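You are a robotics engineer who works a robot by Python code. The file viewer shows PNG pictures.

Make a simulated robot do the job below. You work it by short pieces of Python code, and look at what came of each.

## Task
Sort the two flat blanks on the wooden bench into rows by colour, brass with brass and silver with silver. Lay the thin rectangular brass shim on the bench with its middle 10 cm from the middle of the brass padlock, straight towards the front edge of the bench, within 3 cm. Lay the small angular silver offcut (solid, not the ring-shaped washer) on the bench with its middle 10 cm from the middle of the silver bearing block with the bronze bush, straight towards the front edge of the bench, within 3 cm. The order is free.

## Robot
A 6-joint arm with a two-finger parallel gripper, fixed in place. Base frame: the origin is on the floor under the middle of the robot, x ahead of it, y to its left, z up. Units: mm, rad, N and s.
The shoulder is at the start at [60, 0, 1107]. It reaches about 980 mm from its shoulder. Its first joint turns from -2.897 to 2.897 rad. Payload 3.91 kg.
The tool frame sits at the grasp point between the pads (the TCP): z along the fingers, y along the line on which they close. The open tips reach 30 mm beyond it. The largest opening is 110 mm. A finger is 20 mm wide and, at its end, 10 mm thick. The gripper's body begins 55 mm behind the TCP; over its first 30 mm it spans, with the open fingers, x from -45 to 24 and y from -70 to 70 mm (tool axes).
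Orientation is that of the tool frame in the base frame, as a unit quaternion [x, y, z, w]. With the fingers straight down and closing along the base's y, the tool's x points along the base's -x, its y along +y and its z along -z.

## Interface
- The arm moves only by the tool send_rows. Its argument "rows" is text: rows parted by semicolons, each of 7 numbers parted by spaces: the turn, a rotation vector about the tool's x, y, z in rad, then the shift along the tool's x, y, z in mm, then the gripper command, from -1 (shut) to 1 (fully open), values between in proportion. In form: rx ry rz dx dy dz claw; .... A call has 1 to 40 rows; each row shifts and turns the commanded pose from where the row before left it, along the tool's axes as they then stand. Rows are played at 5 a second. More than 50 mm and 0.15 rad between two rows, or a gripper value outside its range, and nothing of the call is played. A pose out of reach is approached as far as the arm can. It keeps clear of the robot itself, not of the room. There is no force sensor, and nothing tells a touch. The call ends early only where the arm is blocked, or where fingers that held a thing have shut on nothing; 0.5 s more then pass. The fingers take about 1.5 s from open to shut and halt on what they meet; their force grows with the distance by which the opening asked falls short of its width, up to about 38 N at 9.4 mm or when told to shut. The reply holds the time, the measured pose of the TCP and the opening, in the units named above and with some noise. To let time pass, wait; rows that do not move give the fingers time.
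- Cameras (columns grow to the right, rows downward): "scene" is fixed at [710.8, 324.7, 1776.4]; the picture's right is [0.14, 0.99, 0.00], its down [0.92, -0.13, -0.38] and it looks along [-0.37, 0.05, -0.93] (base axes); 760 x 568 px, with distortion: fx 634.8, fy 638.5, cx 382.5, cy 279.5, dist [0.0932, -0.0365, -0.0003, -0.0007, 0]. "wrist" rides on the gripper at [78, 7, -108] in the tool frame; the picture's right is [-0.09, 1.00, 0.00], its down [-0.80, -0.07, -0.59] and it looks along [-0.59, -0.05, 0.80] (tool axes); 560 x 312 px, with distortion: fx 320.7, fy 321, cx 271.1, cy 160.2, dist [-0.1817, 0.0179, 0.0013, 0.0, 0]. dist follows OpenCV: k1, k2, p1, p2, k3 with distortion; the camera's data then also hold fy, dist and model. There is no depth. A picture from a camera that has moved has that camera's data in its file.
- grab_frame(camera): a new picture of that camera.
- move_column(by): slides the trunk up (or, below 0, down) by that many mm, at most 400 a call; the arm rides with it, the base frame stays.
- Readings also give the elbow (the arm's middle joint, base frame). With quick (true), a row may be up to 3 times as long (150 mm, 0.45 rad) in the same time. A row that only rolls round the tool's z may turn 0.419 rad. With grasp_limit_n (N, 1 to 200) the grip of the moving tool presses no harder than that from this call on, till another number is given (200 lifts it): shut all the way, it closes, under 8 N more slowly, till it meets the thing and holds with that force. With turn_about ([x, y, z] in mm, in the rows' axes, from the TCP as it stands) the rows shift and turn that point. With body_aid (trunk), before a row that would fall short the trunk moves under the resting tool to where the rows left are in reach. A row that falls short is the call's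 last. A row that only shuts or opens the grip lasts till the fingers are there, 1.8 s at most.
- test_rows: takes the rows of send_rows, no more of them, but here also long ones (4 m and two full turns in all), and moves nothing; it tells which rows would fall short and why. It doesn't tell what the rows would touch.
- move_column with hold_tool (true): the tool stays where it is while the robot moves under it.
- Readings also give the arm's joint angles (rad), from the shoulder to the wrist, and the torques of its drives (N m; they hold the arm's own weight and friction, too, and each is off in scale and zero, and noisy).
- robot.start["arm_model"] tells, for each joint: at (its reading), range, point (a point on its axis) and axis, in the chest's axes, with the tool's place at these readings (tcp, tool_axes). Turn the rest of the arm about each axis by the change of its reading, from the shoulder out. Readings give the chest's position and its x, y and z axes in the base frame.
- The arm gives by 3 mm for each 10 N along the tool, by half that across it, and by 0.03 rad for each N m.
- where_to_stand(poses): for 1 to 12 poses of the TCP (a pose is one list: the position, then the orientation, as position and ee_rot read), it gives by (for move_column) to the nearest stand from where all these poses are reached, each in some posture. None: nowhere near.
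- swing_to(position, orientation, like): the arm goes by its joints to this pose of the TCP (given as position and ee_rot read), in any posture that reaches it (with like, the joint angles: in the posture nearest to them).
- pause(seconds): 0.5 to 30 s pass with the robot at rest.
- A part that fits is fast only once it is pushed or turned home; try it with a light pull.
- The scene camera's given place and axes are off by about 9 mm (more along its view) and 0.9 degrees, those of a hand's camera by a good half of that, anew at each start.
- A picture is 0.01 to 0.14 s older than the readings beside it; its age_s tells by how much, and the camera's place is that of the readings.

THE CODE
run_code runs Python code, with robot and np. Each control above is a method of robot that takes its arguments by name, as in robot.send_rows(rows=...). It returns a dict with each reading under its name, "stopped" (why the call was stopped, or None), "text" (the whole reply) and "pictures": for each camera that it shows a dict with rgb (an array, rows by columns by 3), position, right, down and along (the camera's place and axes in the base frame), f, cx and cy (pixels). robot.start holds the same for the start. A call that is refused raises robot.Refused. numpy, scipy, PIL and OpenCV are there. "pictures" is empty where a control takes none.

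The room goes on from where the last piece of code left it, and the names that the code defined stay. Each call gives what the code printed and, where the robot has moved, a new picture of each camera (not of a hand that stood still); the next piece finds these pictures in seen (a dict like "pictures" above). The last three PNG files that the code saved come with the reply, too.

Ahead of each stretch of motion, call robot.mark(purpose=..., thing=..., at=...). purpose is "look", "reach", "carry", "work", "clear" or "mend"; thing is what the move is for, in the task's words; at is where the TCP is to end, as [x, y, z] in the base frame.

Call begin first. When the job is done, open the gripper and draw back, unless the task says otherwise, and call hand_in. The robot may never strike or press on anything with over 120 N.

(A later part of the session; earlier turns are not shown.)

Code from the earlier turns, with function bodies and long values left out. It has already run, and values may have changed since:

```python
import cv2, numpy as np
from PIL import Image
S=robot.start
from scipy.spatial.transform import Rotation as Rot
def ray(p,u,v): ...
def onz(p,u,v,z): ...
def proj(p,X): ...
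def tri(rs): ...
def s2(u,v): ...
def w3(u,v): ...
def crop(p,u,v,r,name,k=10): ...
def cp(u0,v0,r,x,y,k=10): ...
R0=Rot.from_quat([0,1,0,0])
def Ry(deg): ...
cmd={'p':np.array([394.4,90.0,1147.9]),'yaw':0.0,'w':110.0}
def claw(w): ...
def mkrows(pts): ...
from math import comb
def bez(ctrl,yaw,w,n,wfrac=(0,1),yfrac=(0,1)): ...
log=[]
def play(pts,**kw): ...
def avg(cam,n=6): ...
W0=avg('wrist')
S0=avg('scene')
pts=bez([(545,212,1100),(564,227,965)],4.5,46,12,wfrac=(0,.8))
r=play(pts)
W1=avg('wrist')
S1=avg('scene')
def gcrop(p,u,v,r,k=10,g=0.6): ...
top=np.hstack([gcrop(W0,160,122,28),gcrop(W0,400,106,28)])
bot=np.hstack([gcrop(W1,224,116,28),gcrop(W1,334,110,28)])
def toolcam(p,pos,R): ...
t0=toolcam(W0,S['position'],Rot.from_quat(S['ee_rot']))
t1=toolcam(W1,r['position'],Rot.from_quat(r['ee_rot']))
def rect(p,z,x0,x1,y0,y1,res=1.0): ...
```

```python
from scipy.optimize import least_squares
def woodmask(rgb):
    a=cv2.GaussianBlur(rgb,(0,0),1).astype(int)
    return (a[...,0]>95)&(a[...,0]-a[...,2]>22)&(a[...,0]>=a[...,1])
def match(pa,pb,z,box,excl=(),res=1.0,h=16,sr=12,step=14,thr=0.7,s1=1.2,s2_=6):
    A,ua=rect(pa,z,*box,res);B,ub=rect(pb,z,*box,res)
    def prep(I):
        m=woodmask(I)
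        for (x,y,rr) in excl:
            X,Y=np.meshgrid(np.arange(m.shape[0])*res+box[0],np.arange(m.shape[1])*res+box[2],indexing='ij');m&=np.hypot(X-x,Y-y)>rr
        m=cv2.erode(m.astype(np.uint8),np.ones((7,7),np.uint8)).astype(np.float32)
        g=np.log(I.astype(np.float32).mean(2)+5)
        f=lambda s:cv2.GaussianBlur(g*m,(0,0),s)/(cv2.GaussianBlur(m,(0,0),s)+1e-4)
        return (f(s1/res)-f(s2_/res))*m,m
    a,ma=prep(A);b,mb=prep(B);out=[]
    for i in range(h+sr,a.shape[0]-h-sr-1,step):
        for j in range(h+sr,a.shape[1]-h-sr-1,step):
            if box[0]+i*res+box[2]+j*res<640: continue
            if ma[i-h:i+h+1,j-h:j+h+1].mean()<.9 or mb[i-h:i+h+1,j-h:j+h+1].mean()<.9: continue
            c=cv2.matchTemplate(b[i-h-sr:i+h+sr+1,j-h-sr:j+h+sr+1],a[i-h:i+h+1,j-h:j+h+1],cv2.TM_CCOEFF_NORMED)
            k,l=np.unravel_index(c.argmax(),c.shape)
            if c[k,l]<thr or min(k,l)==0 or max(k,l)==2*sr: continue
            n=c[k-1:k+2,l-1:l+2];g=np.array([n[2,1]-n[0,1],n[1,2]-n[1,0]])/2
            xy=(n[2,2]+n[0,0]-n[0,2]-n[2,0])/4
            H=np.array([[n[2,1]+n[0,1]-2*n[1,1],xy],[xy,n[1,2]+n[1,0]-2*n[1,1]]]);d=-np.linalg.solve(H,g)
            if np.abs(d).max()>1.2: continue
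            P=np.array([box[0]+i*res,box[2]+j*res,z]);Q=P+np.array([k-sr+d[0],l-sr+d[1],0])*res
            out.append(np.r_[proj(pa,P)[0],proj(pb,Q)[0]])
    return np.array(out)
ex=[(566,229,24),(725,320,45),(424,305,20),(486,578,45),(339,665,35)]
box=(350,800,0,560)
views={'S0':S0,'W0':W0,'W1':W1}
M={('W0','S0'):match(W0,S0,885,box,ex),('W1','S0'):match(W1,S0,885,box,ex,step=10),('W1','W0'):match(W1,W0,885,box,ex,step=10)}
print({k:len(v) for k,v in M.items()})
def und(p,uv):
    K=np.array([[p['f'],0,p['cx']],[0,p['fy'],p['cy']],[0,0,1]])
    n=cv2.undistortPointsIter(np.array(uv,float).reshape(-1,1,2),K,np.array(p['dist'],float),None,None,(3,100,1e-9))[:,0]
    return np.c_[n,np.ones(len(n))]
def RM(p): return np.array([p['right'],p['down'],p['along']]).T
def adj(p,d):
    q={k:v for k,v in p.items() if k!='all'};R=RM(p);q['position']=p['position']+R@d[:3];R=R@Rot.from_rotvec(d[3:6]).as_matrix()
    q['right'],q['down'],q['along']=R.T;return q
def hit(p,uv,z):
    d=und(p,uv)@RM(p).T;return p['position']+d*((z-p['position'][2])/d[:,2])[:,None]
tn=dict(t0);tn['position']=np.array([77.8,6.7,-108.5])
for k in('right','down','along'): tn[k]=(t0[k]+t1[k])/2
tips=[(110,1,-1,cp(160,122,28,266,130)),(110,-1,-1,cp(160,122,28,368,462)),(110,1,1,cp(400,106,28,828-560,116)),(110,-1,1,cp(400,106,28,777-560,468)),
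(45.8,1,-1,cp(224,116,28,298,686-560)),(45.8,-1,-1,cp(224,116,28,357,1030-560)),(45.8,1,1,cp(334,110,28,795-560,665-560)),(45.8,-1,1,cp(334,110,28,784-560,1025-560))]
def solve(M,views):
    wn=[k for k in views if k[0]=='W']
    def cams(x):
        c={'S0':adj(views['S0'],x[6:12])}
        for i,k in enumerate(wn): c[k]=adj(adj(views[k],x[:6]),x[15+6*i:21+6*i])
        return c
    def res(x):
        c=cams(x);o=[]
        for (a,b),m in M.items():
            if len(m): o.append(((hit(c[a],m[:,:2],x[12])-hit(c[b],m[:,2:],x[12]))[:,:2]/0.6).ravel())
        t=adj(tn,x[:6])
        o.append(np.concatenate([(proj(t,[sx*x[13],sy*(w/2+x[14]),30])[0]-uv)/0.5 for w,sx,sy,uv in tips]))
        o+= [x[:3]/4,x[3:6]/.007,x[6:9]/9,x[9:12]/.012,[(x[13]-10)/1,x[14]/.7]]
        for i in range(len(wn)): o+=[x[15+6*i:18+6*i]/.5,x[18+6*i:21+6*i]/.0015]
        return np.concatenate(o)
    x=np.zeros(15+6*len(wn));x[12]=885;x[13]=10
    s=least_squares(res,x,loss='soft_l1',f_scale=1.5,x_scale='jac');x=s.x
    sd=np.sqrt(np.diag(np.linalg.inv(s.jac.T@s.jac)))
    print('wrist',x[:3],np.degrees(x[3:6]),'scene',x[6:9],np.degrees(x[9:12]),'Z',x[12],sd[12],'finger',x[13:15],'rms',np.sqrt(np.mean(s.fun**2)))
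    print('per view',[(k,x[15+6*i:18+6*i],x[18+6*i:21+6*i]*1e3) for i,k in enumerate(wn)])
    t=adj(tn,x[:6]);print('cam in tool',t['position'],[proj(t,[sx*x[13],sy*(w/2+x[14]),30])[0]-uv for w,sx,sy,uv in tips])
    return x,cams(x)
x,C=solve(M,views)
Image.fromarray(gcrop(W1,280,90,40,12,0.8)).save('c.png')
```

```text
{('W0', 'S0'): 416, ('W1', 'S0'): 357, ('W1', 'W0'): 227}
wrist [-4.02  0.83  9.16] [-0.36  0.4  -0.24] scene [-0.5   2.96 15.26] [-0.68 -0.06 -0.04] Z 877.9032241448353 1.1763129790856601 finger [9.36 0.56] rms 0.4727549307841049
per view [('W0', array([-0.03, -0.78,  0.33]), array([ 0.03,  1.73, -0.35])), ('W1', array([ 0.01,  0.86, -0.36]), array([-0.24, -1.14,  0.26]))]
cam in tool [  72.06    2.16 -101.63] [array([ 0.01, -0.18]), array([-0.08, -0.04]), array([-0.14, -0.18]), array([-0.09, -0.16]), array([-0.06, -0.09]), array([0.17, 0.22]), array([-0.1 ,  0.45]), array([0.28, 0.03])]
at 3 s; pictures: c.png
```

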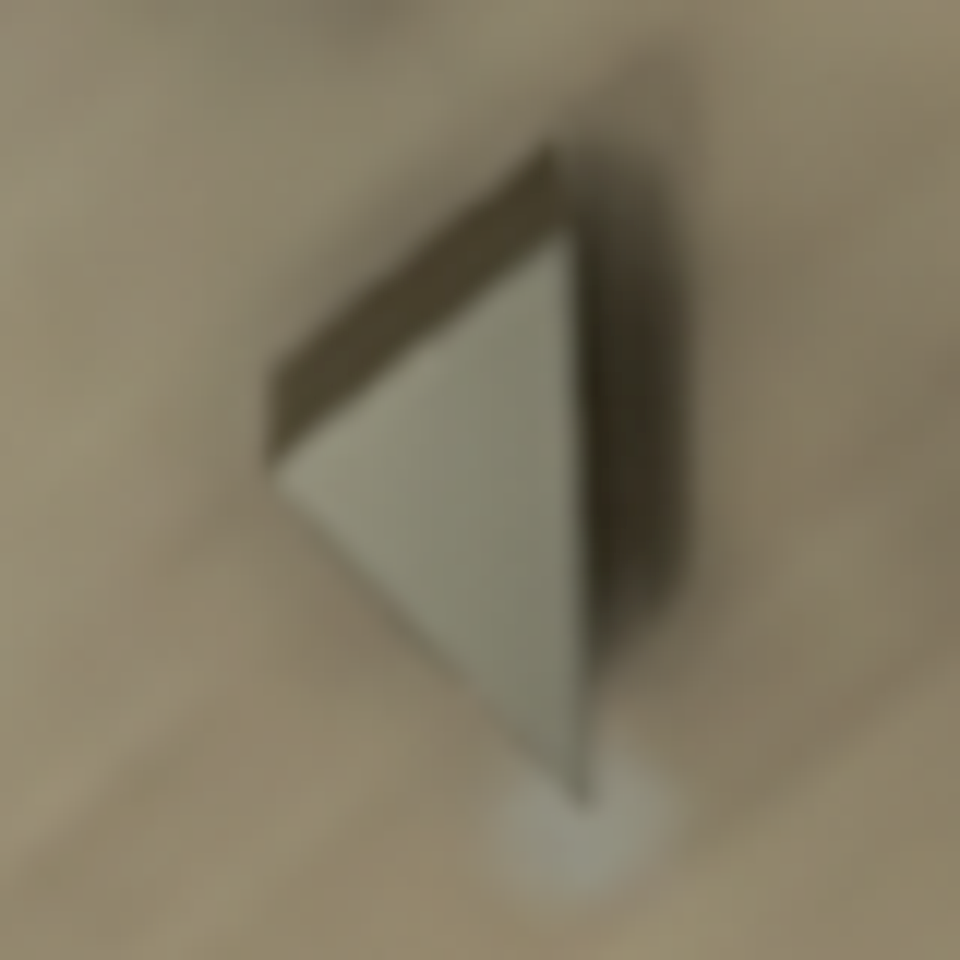

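```python
Z=x[12]
tp=[cp(280,90,40,a,b,12) for a,b in[(572,228),(268,476),(590,812)]];bt=[cp(280,90,40,a,b,12) for a,b in[(553,140),(268,378)]]
sp=[cp(298,436,25,a,b) for a,b in[(274,120),(176,236),(312,372)]]
for a,b in zip(tp,sp): print(tri([ray(C['W1'],*a),ray(C['S0'],*b)]))
print('bottom',hit(C['W1'],bt,Z))
for h in(6,8,10): print(h,hit(C['W1'],tp,Z+h))
T=hit(C['W1'],tp,Z+9);d=T[2]-T[0];print(np.degrees(np.arctan2(d[1],d[0])),T.mean(0))
T=hit(C['S0'],sp,Z+9);d=T[2]-T[0];print(np.degrees(np.arctan2(d[1],d[0])),T.mean(0))
Q=hit(C['S0'],[cp(570,247,25,a,b) for a,b in[(175,97),(362,128),(332,388),(142,355)]],Z+5);print(Q,Q.mean(0))
print(hit(C['S0'],[cp(570,247,25,328,408),cp(570,247,25,138,375)],Z))
B=hit(C['S0'],[cp(538,344,35,a,b) for a,b in[(295,110),(600,315),(440,545),(140,335)]],Z+29);print(B.mean(0))
print(hit(C['S0'],[cp(380,545,35,a,b) for a,b in[(265,330),(510,520),(110,550),(520,235)]],Z+14))
E=hit(C['S0'],[s2(u,v) for u,v in[(1114,0),(636,565),(146,1135)]],Z);e=E[0]-E[2];print(E,np.degrees(np.arctan2(e[1],e[0])))
AM=S['arm_model']
def fk(q):
    P=np.array(AM['tcp']);A=np.array(AM['tool_axes'])
    for i in range(6,-1,-1):
        R=Rot.from_rotvec(np.array(AM['axis'][i])*(q[i]-AM['at'][i]));o=np.array(AM['point'][i]);P=R.apply(P-o)+o;A=R.apply(A)
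    return P+np.array(S['chest position']),A
print(fk(r['joint angles']))
```

```text
(array([559.48, 232.24, 891.65]), [0.2, 0.2])
(array([572.66, 217.72, 891.03]), [0.1, 0.1])
(array([592.42, 234.21, 890.05]), [0.0, 0.0])
bottom [[559.88 232.02 877.9 ]
 [572.98 217.27 877.9 ]]
6 [[562.37 232.78 883.9 ]
 [575.91 217.36 883.9 ]
 [595.87 234.59 883.9 ]]
8 [[561.61 232.68 885.9 ]
 [575.   217.42 885.9 ]
 [594.75 234.46 885.9 ]]
10 [[560.85 232.57 887.9 ]
 [574.1  217.49 887.9 ]
 [593.63 234.34 887.9 ]]
3.0808542783510036 [576.66 228.16 886.9 ]
3.963246736576913 [574.24 227.61 886.9 ]
[[326.95 650.94 882.9 ]
 [335.88 677.38 882.9 ]
 [376.75 662.65 882.9 ]
 [367.72 636.21 882.9 ]] [351.82 656.8  882.9 ]
[[377.94 663.21 877.9 ]
 [368.88 636.64 877.9 ]]
[496.31 571.82 906.9 ]
[[717.28 308.28 891.9 ]
 [742.29 335.63 891.9 ]
 [738.84 286.25 891.9 ]
 [710.96 341.42 891.9 ]]
[[-112.64  744.52  877.9 ]
 [ 357.    274.25  877.9 ]
 [ 690.36  -59.88  877.9 ]] 134.9502888055047
(array([564.92, 226.92, 966.39]), array([[-1.  , -0.08, -0.  ],
       [-0.08,  1.  , -0.  ],
       [ 0.  , -0.  , -1.  ]]))
at 3 s; pictures: none, as the robot has not moved
```

```python
robot.mark(purpose='reach',thing='small angular silver offcut',at=[573,225.4,910.5])
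r=play(bez([(573,225.4,945),(573,225.4,910.5)],3.5,36,7,yfrac=(0,.6),wfrac=(0,.5)))
W2=avg('wrist');views['W2']=W2
print(W2['position'],fk(r['joint angles'])[0])
Image.fromarray(W2['rgb']).resize((1680,936),Image.LANCZOS).save('w.png')
ex=[(574,228,27),(732,318,45),(434,303,20),(496,572,45),(352,657,35)]
c2=adj(W2,x[:6])
M[('W2','S0')]=match(c2,C['S0'],Z,box,ex,step=10,sr=6);M[('W2','W1')]=match(c2,C['W1'],Z,box,ex,step=10,sr=6)
print({k:len(v) for k,v in M.items()})
x,C=solve(M,views)
```

```text
time_s: 4.7
position: [573.3, 225.8, 910.5]
ee_rot: [-0.03, 1.0, -0.002, -0.001]
width: 37.5
joint angles: [-0.415, 0.738, 0.0, 1.717, -0.003, 0.688, 0.356]
joint torques: [-0.16, -16.1, -0.05, -7.0, -0.05, 0.03, 0.1]
elbow: [329.6, 118.6, 1376.1]
joints allow a turn about the tool's z of: [2.618, -3.316]
trunk travel left (down, up): [-532.0, 78.0]
chest position: [0.5, 1.0, 1107.1]
chest axes: [[1.0, 0.0, -0.0002], [0.0, 1.0, -0.0002], [0.0002, 0.0002, 1.0]]
stopped None cmd {'p': array([573. , 225.4, 910.5]), 'yaw': np.float64(3.5), 'w': np.float64(36.0)}
[ 494.1  227.6 1018.5] [573.34 226.45 910.61]
{('W0', 'S0'): 416, ('W1', 'S0'): 357, ('W1', 'W0'): 227, ('W2', 'S0'): 152, ('W2', 'W1'): 144}
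wrist [-4.09  0.92  9.18] [-0.32  0.43 -0.27] scene [-0.82  2.04 16.73] [-0.7  -0.07 -0.07] Z 878.0937599162186 0.9721944022195257 finger [9.36 0.56] rms 0.4638439674270242
per view [('W0', array([ 0.08, -1.37,  0.34]), array([-0.44,  1.66, -0.45])), ('W1', array([ 0.07,  0.14, -0.76]), array([-0.65, -1.22,  0.21])), ('W2', array([-0.17,  0.79,  0.21]), array([ 0.94,  0.17, -0.14]))]
cam in tool [  71.98    2.07 -101.68] [array([ 0.01, -0.23]), array([-0.11, -0.09]), array([-0.14, -0.12]), array([-0.1 , -0.11]), array([-0.04, -0.12]), array([0.16, 0.2 ]), array([-0.08,  0.47]), array([0.28, 0.05])]
at 5 s; pictures: scene, wrist, w.png
```

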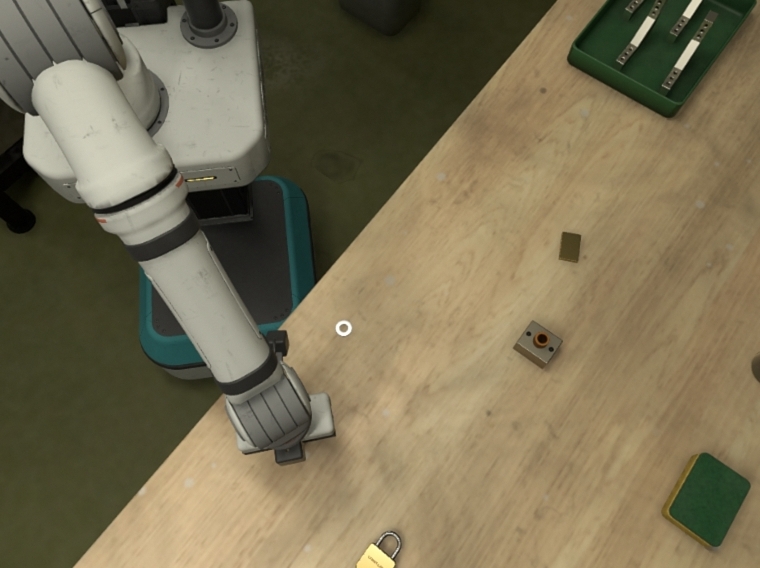

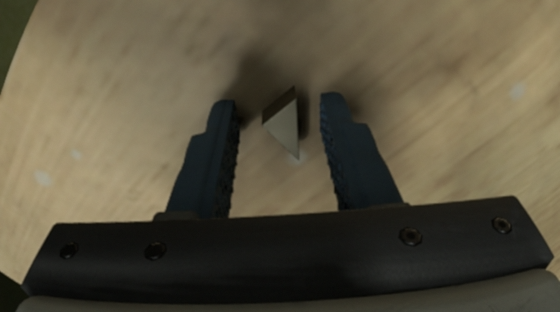

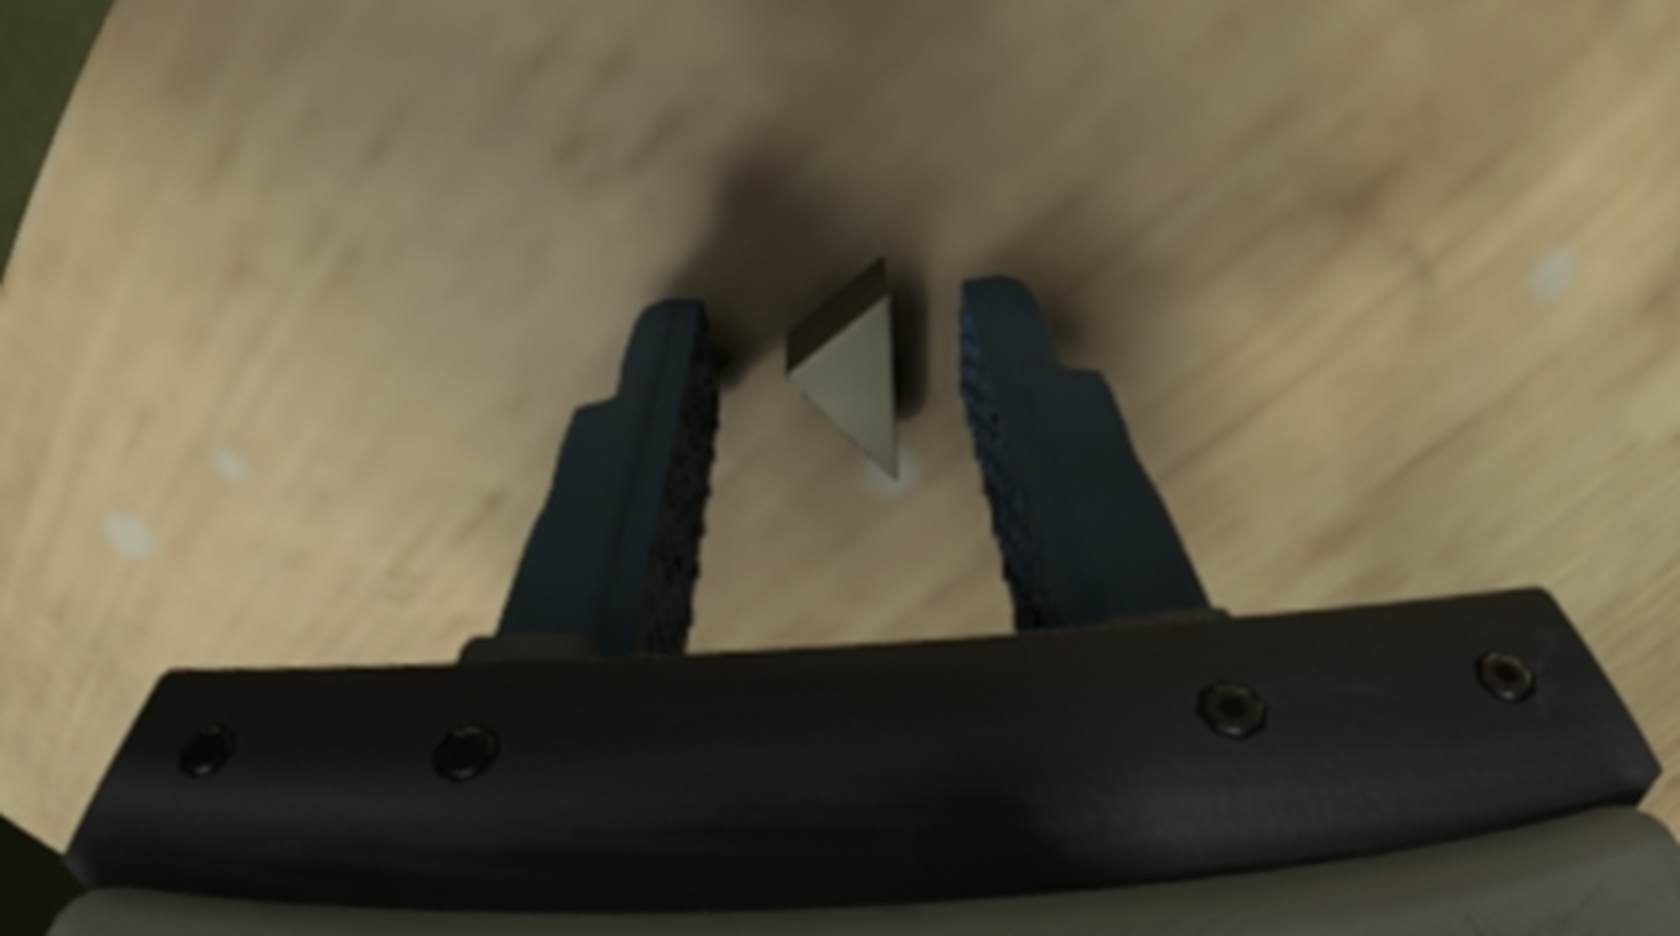

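```python
r=play([(cmd['p'],cmd['yaw'],0)],grasp_limit_n=15)
W=avg('wrist',3)
Image.fromarray(W['rgb']).resize((1680,936),Image.LANCZOS).save('w.png')
```

```text
time_s: 6.5
position: [572.7, 224.5, 910.9]
ee_rot: [-0.03, 1.0, -0.001, -0.001]
width: 14.8
joint angles: [-0.414, 0.737, 0.0, 1.719, -0.003, 0.686, 0.354]
joint torques: [0.25, -15.24, 0.02, -6.98, 0.17, 0.04, -0.06]
elbow: [332.9, 118.1, 1377.0]
joints allow a turn about the tool's z of: [2.618, -3.316]
trunk travel left (down, up): [-532.0, 78.0]
chest position: [0.5, 0.8, 1107.1]
chest axes: [[1.0, 0.0, -0.0001], [0.0, 1.0, 0.0], [0.0001, 0.0, 1.0]]
stopped None cmd {'p': array([573. , 225.4, 910.5]), 'yaw': np.float64(3.5), 'w': 0}
at 7 s; pictures: scene, wrist, w.png
```

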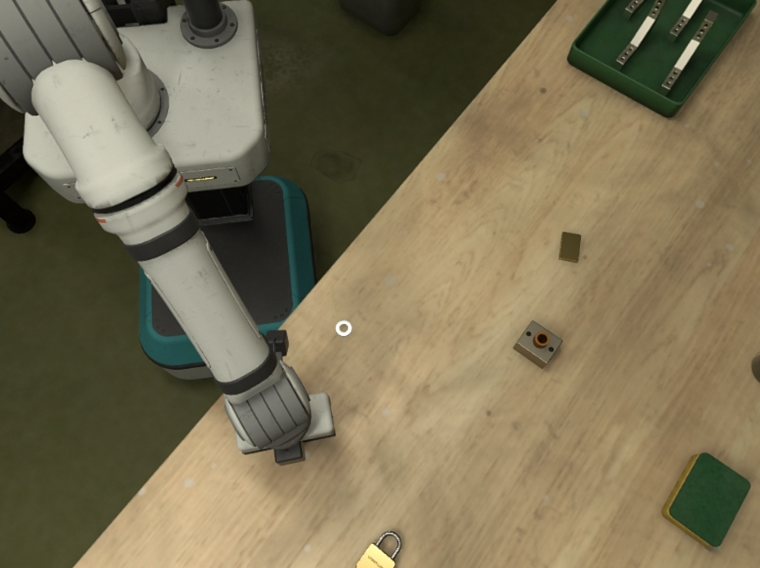

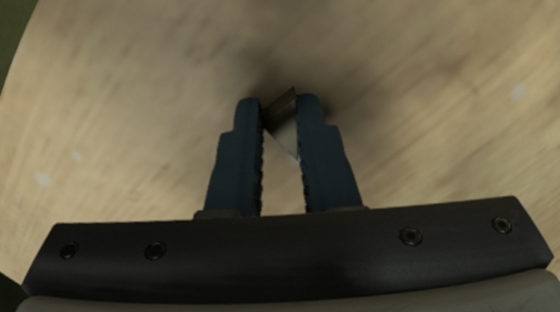

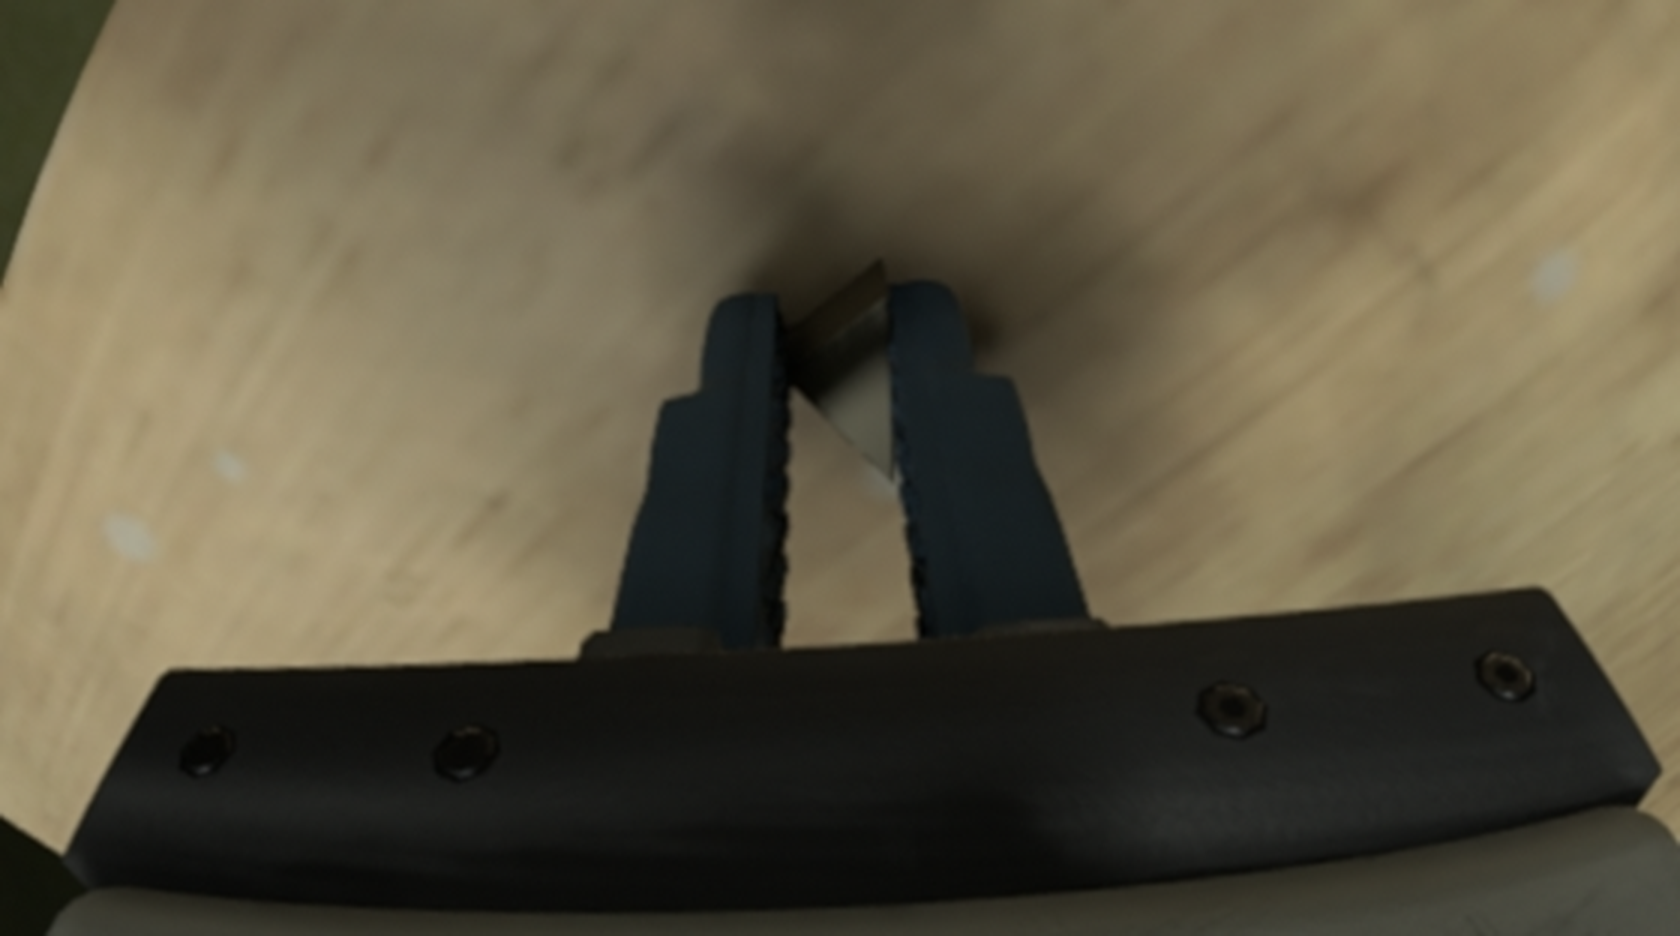

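```python
G=np.array([423.5,499.5,910.2])
pts=bez([(573,225.4,990),(560,250,1000),(436,476,1000),(G[0],G[1],990),G],-10,0,20,yfrac=(.15,.85))
print(robot.test_rows(rows=mkrows(pts))['text'], np.array([p[0] for p in pts]))
robot.mark(purpose='carry',thing='small angular silver offcut',at=list(G))
r=play(pts)
W3=avg('wrist');views['W3']=W3
print(W3['position'],fk(r['joint angles'])[0])
Image.fromarray(W3['rgb']).resize((1680,936),Image.LANCZOS).save('w.png')
box2=(200,750,250,950)
c3=adj(W3,x[:6])
M[('W3','S0')]=match(c3,C['S0'],Z,box2,ex+[(428,501,30),(520,590,55)],step=10,sr=8)
print({k:len(v) for k,v in M.items()})
x,C=solve(M,views)
```

```text
every row is in reach [[572.99 225.41 913.41]
 [572.86 225.66 921.75]
 [572.09 227.09 934.8 ]
 [569.25 232.34 951.05]
 [562.46 244.85 966.27]
 [552.22 263.65 977.  ]
 [540.02 286.03 983.88]
 [526.65 310.52 988.16]
 [512.58 336.28 990.52]
 [498.18 362.64 991.27]
 [483.78 388.99 990.52]
 [469.71 414.75 988.17]
 [456.33 439.23 983.89]
 [444.12 461.6  976.96]
 [433.9  480.36 966.15]
 [427.16 492.74 950.81]
 [424.38 497.87 934.51]
 [423.64 499.25 921.45]
 [423.51 499.49 913.11]
 [423.5  499.5  910.2 ]]
time_s: 9.4
position: [471.2, 413.7, 987.7]
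ee_rot: [0.053, 0.999, 0.0, 0.002]
width: 0.0
joint angles: [-0.789, 0.66, 0.0, 1.606, -0.003, 0.874, 0.899]
joint torques: [-0.11, -15.85, -0.25, -7.59, 0.21, 0.0, 0.03]
elbow: [254.9, 193.5, 1399.7]
joints allow a turn about the tool's z of: [2.094, -3.84]
trunk travel left (down, up): [-532.0, 78.0]
chest position: [0.5, 0.5, 1107.1]
chest axes: [[1.0, 0.0, -0.0001], [0.0, 1.0, 0.0003], [0.0001, -0.0003, 1.0]]
stopped in row 13: the held thing left the tool; the commanded pose is now the measured one
stopped stopped in row 13: the held thing left the tool; the commanded pose is now the measured one cmd {'p': array([423.5, 499.5, 910.2]), 'yaw': np.float64(-10.0), 'w': np.float64(0.0)}
[ 393.8  428.3 1094.6] [471.84 414.7  987.16]
{('W0', 'S0'): 416, ('W1', 'S0'): 357, ('W1', 'W0'): 227, ('W2', 'S0'): 152, ('W2', 'W1'): 144, ('W3', 'S0'): 306}
wrist [-4.08  0.94  9.07] [-0.32  0.44 -0.3 ] scene [-2.02  2.2  19.24] [-0.69 -0.04 -0.1 ] Z 878.814871357559 0.8658933274724515 finger [9.37 0.58] rms 0.4436536900439291
per view [('W0', array([ 0.18, -1.37,  1.19]), array([-0.39,  1.88, -0.09])), ('W1', array([-0.25,  0.01, -0.8 ]), array([-0.6 , -1.04,  0.58])), ('W2', array([-0.46,  0.76, -0.  ]), array([1.03, 0.26, 0.21])), ('W3', array([ 0.56,  0.07, -0.16]), array([-0.08, -0.24, -1.86]))]
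cam in tool [  72.03    2.09 -101.77] [array([ 0.04, -0.31]), array([-0.11, -0.16]), array([-0.15, -0.04]), array([-0.13, -0.03]), array([-0.05, -0.15]), array([0.13, 0.18]), array([-0.04,  0.51]), array([0.29, 0.08])]
at 9 s; pictures: scene, wrist, w.png
```

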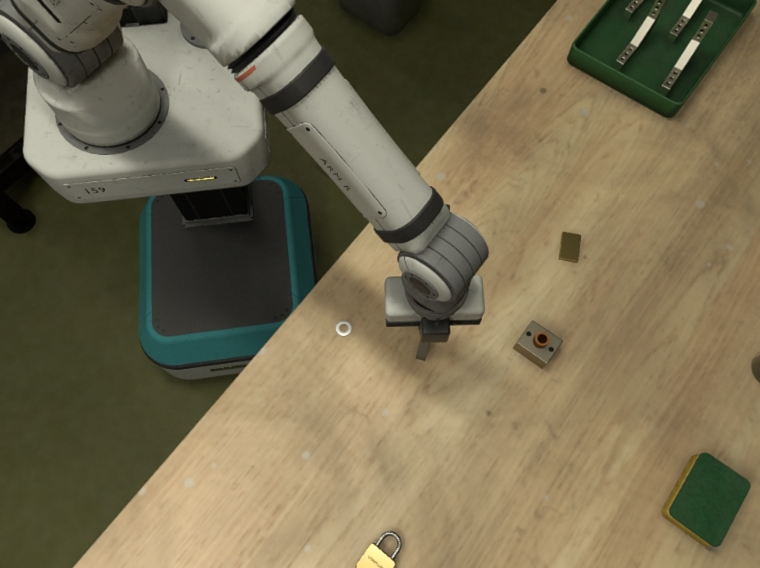

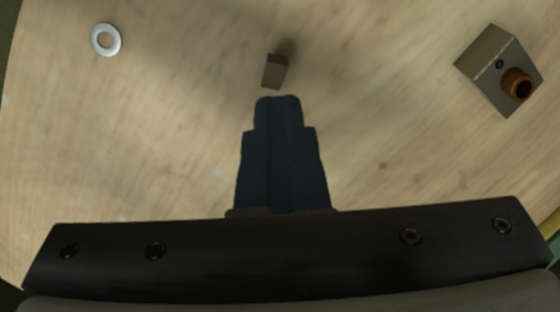

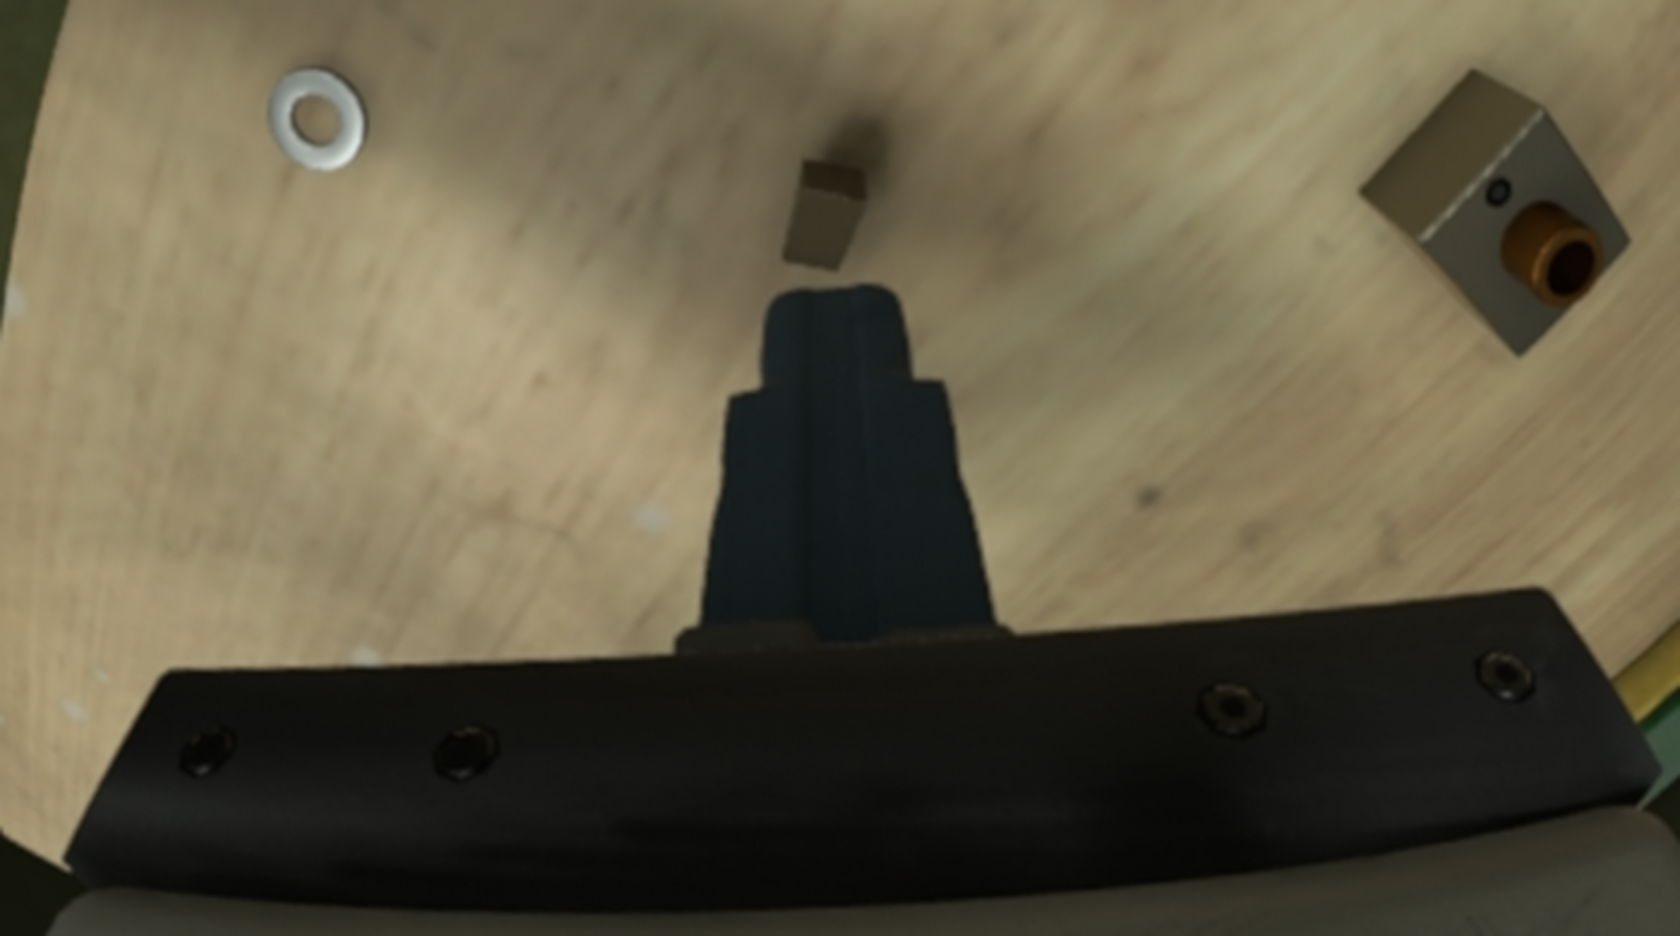

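```python
S3=avg('scene');W3b=avg('wrist')
P,A=fk(r['joint angles']);print(P,np.round(A,4).tolist(),np.degrees(np.arctan2(-A[1,0],A[1,1])))
Image.fromarray(np.hstack([gcrop(W3b,275,70,30,12,0.7),gcrop(S3,424,350,20,18,0.7)])).save('c.png')
```

```text
[471.84 414.7  987.16] [[-0.9942, 0.1079, -0.0028], [0.1079, 0.9942, -0.0], [0.0027, -0.0003, -1.0]] -6.192030150773306
at 9 s; pictures: c.png
```

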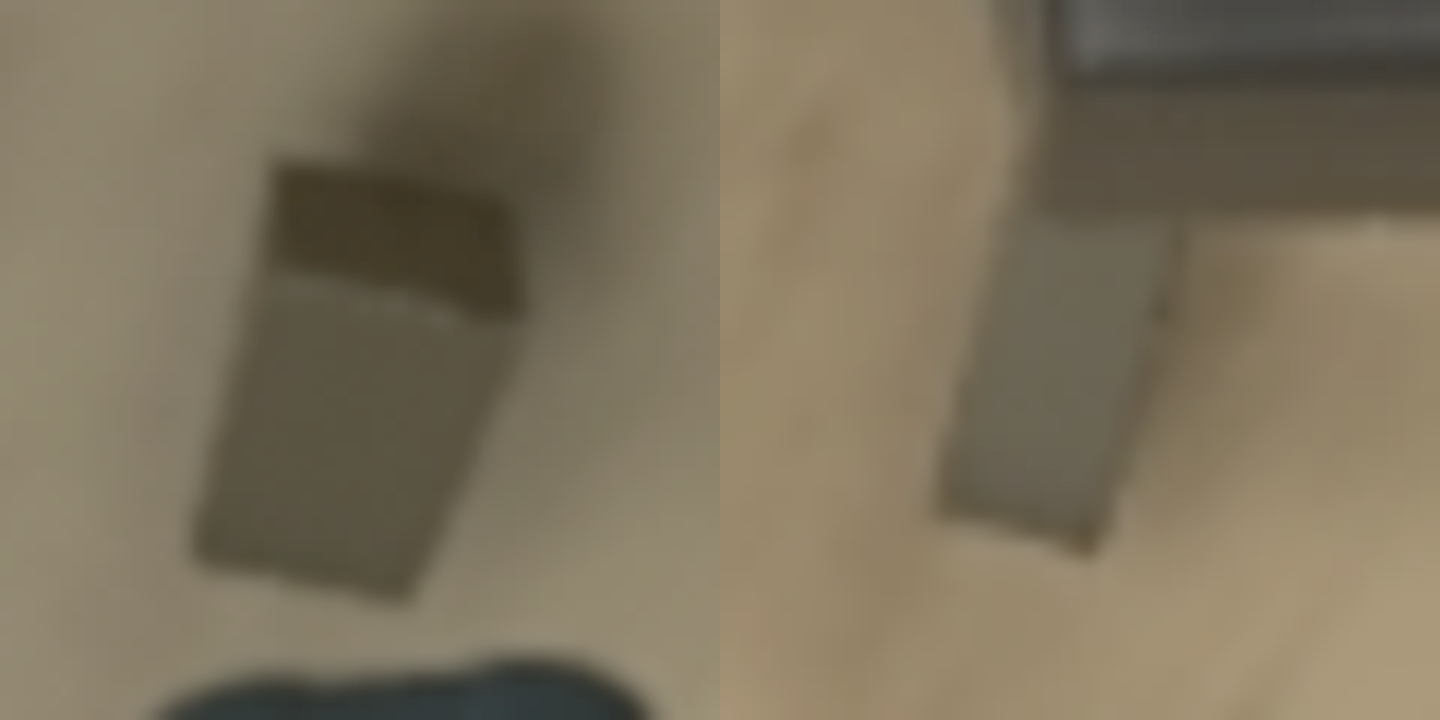

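```python
Z=x[12]
f=lambda L:[cp(275,70,30,a,b,12) for a,b in L]
b=hit(C['W3'],f([(272,153),(510,195),(410,606),(188,560)]),Z);print(b,b.mean(0))
rd=hit(C['W3'],f([(262,272),(530,328)]),Z+15.3);print(rd)
d=(b[2]+b[3]-b[0]-b[1])/2;print(np.linalg.norm(d),np.degrees(np.arctan2(d[1],d[0])),np.linalg.norm(b[0]-b[1]),np.linalg.norm(b[2]-b[3]),np.linalg.norm(rd[0]-rd[1]))
print(hit(C['S0'],[cp(424,350,20,a-720,bb,18) for a,bb in[(1097,558),(932,515)]],Z))
print('block',hit(C['W3'],[w3(1473,68),w3(1358,190)],Z))
for h in(25,30): print(hit(C['W3'],[w3(1545,108),w3(1422,241),w3(1520,357),w3(1632,240)],Z+h).mean(0))
print(hit(C['S0'],[cp(538,344,35,a,b) for a,b in[(295,110),(600,315),(440,545),(140,335)]],Z+29))
```

```text
[[465.75 408.91 878.81]
 [470.55 421.47 878.81]
 [494.29 411.65 878.81]
 [488.97 399.39 878.81]] [479.89 410.36 878.81]
[[467.09 408.25 894.11]
 [472.7  421.5  894.11]]
25.393610682338718 -22.378812057987897 13.443704704574849 13.367882309403981 14.380796677327494
[[494.33 411.74 878.81]
 [489.22 399.43 878.81]]
block [[464.22 567.7  878.81]
 [492.71 538.51 878.81]]
[497.94 573.83 903.81]
[495.26 569.76 908.81]
[[463.53 566.73 907.81]
 [497.74 601.44 907.81]
 [526.32 572.43 907.81]
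 [492.36 538.58 907.81]]
at 9 s; pictures: none, as the robot has not moved
```

```python
cmd.update(p=np.array([471.5,414.2,987.2]),yaw=-6.2,w=0.0)
robot.mark(purpose='mend',thing='small angular silver offcut',at=[474.7,412.5,911.5])
pts=bez([(474.7,412.5,960),(474.7,412.5,911.5)],-22,36,8,yfrac=(0,.7),wfrac=(0,.25))
r=play(pts)
W4=avg('wrist');views['W4']=W4
print(W4['position'],fk(r['joint angles'])[0])
Image.fromarray(W4['rgb']).resize((1680,936),Image.LANCZOS).save('w.png')
```

```text
time_s: 11.3
position: [474.6, 413.7, 911.0]
ee_rot: [0.189, 0.982, -0.002, 0.001]
width: 36.2
joint angles: [-0.784, 0.78, 0.0, 1.62, -0.003, 0.744, 1.169]
joint torques: [-0.14, -16.25, 0.06, -7.06, 0.08, -0.02, -0.03]
elbow: [278.6, 217.0, 1366.3]
joints allow a turn about the tool's z of: [1.745, -4.189]
trunk travel left (down, up): [-532.0, 78.0]
chest position: [0.5, 0.9, 1107.1]
chest axes: [[1.0, 0.0, -0.0002], [0.0, 1.0, -0.0001], [0.0002, 0.0001, 1.0]]
stopped None cmd {'p': array([474.7, 412.5, 911.5]), 'yaw': np.float64(-22.0), 'w': np.float64(36.0)}
[ 404.8  447.7 1019.9] [475.07 413.88 912.8 ]
at 11 s; pictures: scene, wrist, w.png
```

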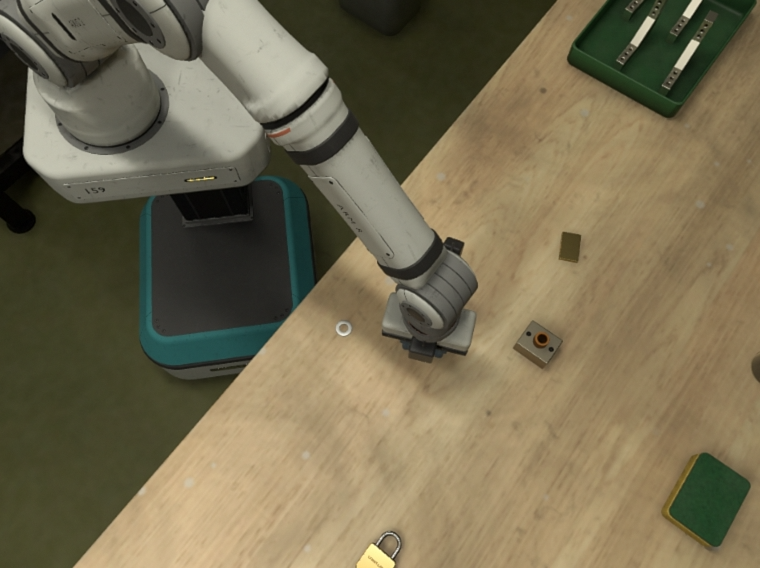

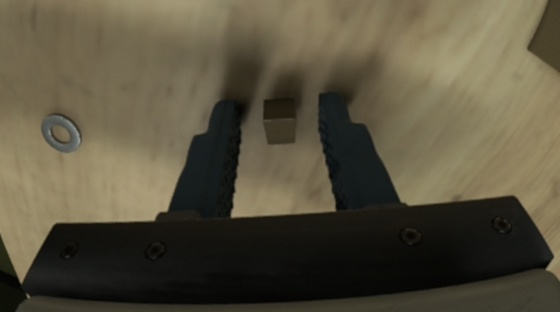

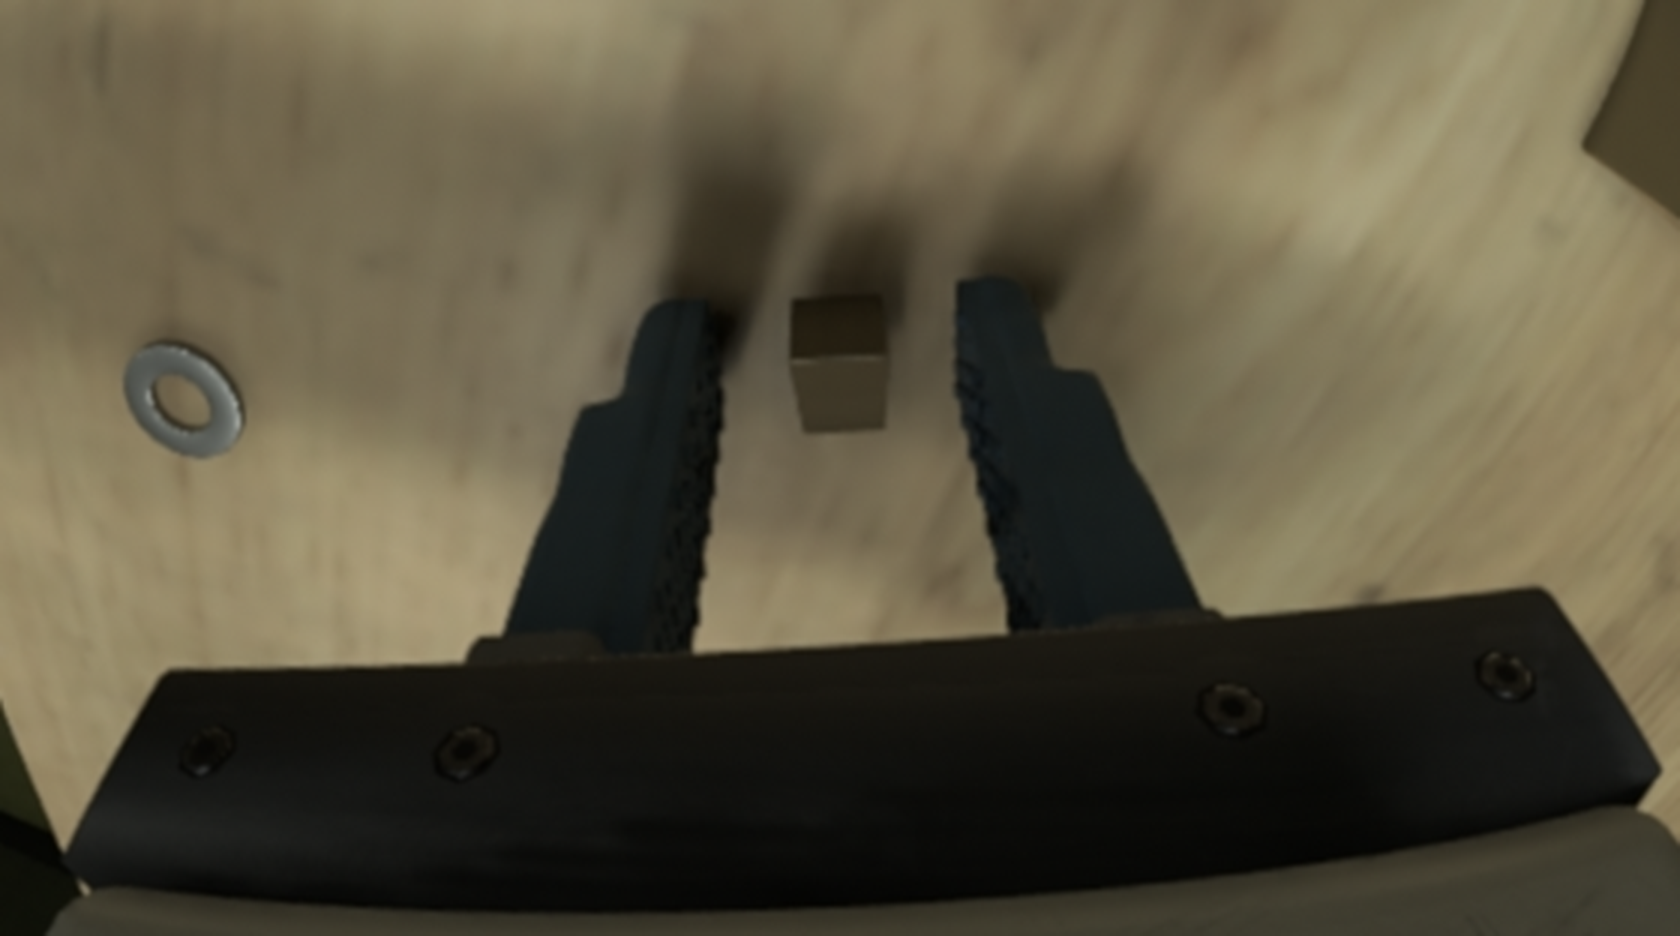

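```python
r=play([(cmd['p'],cmd['yaw'],0)],grasp_limit_n=30)
assert 9<r['width']<16
G=np.array([419.5,489,911.3])
robot.mark(purpose='carry',thing='small angular silver offcut',at=list(G))
r=play(bez([(474.7,412.5,945),(G[0],G[1],945),G],-22,0,10))
W5=avg('wrist');views['W5']=W5
print(W5['position'],fk(r['joint angles'])[0])
Image.fromarray(W5['rgb']).resize((1680,936),Image.LANCZOS).save('w.png')
```

```text
time_s: 12.5
position: [474.6, 413.6, 911.2]
ee_rot: [0.189, 0.982, -0.002, 0.001]
width: 12.9
joint angles: [-0.784, 0.78, 0.0, 1.62, -0.003, 0.745, 1.169]
joint torques: [0.33, -16.06, -0.03, -7.12, 0.1, 0.0, -0.02]
elbow: [278.6, 217.0, 1366.3]
joints allow a turn about the tool's z of: [1.745, -4.189]
trunk travel left (down, up): [-532.0, 78.0]
chest position: [0.4, 0.9, 1107.1]
chest axes: [[1.0, 0.0, -0.0001], [0.0, 1.0, 0.0], [0.0001, 0.0, 1.0]]
stopped None cmd {'p': array([474.7, 412.5, 911.5]), 'yaw': np.float64(-22.0), 'w': 0}
time_s: 14.9
position: [420.4, 488.5, 912.2]
ee_rot: [0.19, 0.982, 0.001, 0.001]
width: 12.9
joint angles: [-0.935, 0.819, 0.0, 1.539, 0.0, 0.78, 1.318]
joint torques: [0.23, -17.15, -0.16, -7.08, 0.21, -0.02, 0.0]
elbow: [250.4, 255.7, 1354.2]
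joints allow a turn about the tool's z of: [1.571, -4.189]
trunk travel left (down, up): [-532.0, 78.0]
chest position: [0.3, 0.8, 1107.1]
chest axes: [[1.0, 0.0, 0.0], [0.0, 1.0, 0.0], [0.0, 0.0, 1.0]]
stopped None cmd {'p': array([419.5, 489. , 911.3]), 'yaw': np.float64(-22.0), 'w': np.float64(0.0)}
[ 350.8  522.6 1020.1] [420.46 488.87 912.47]
at 15 s; pictures: scene, wrist, w.png
```

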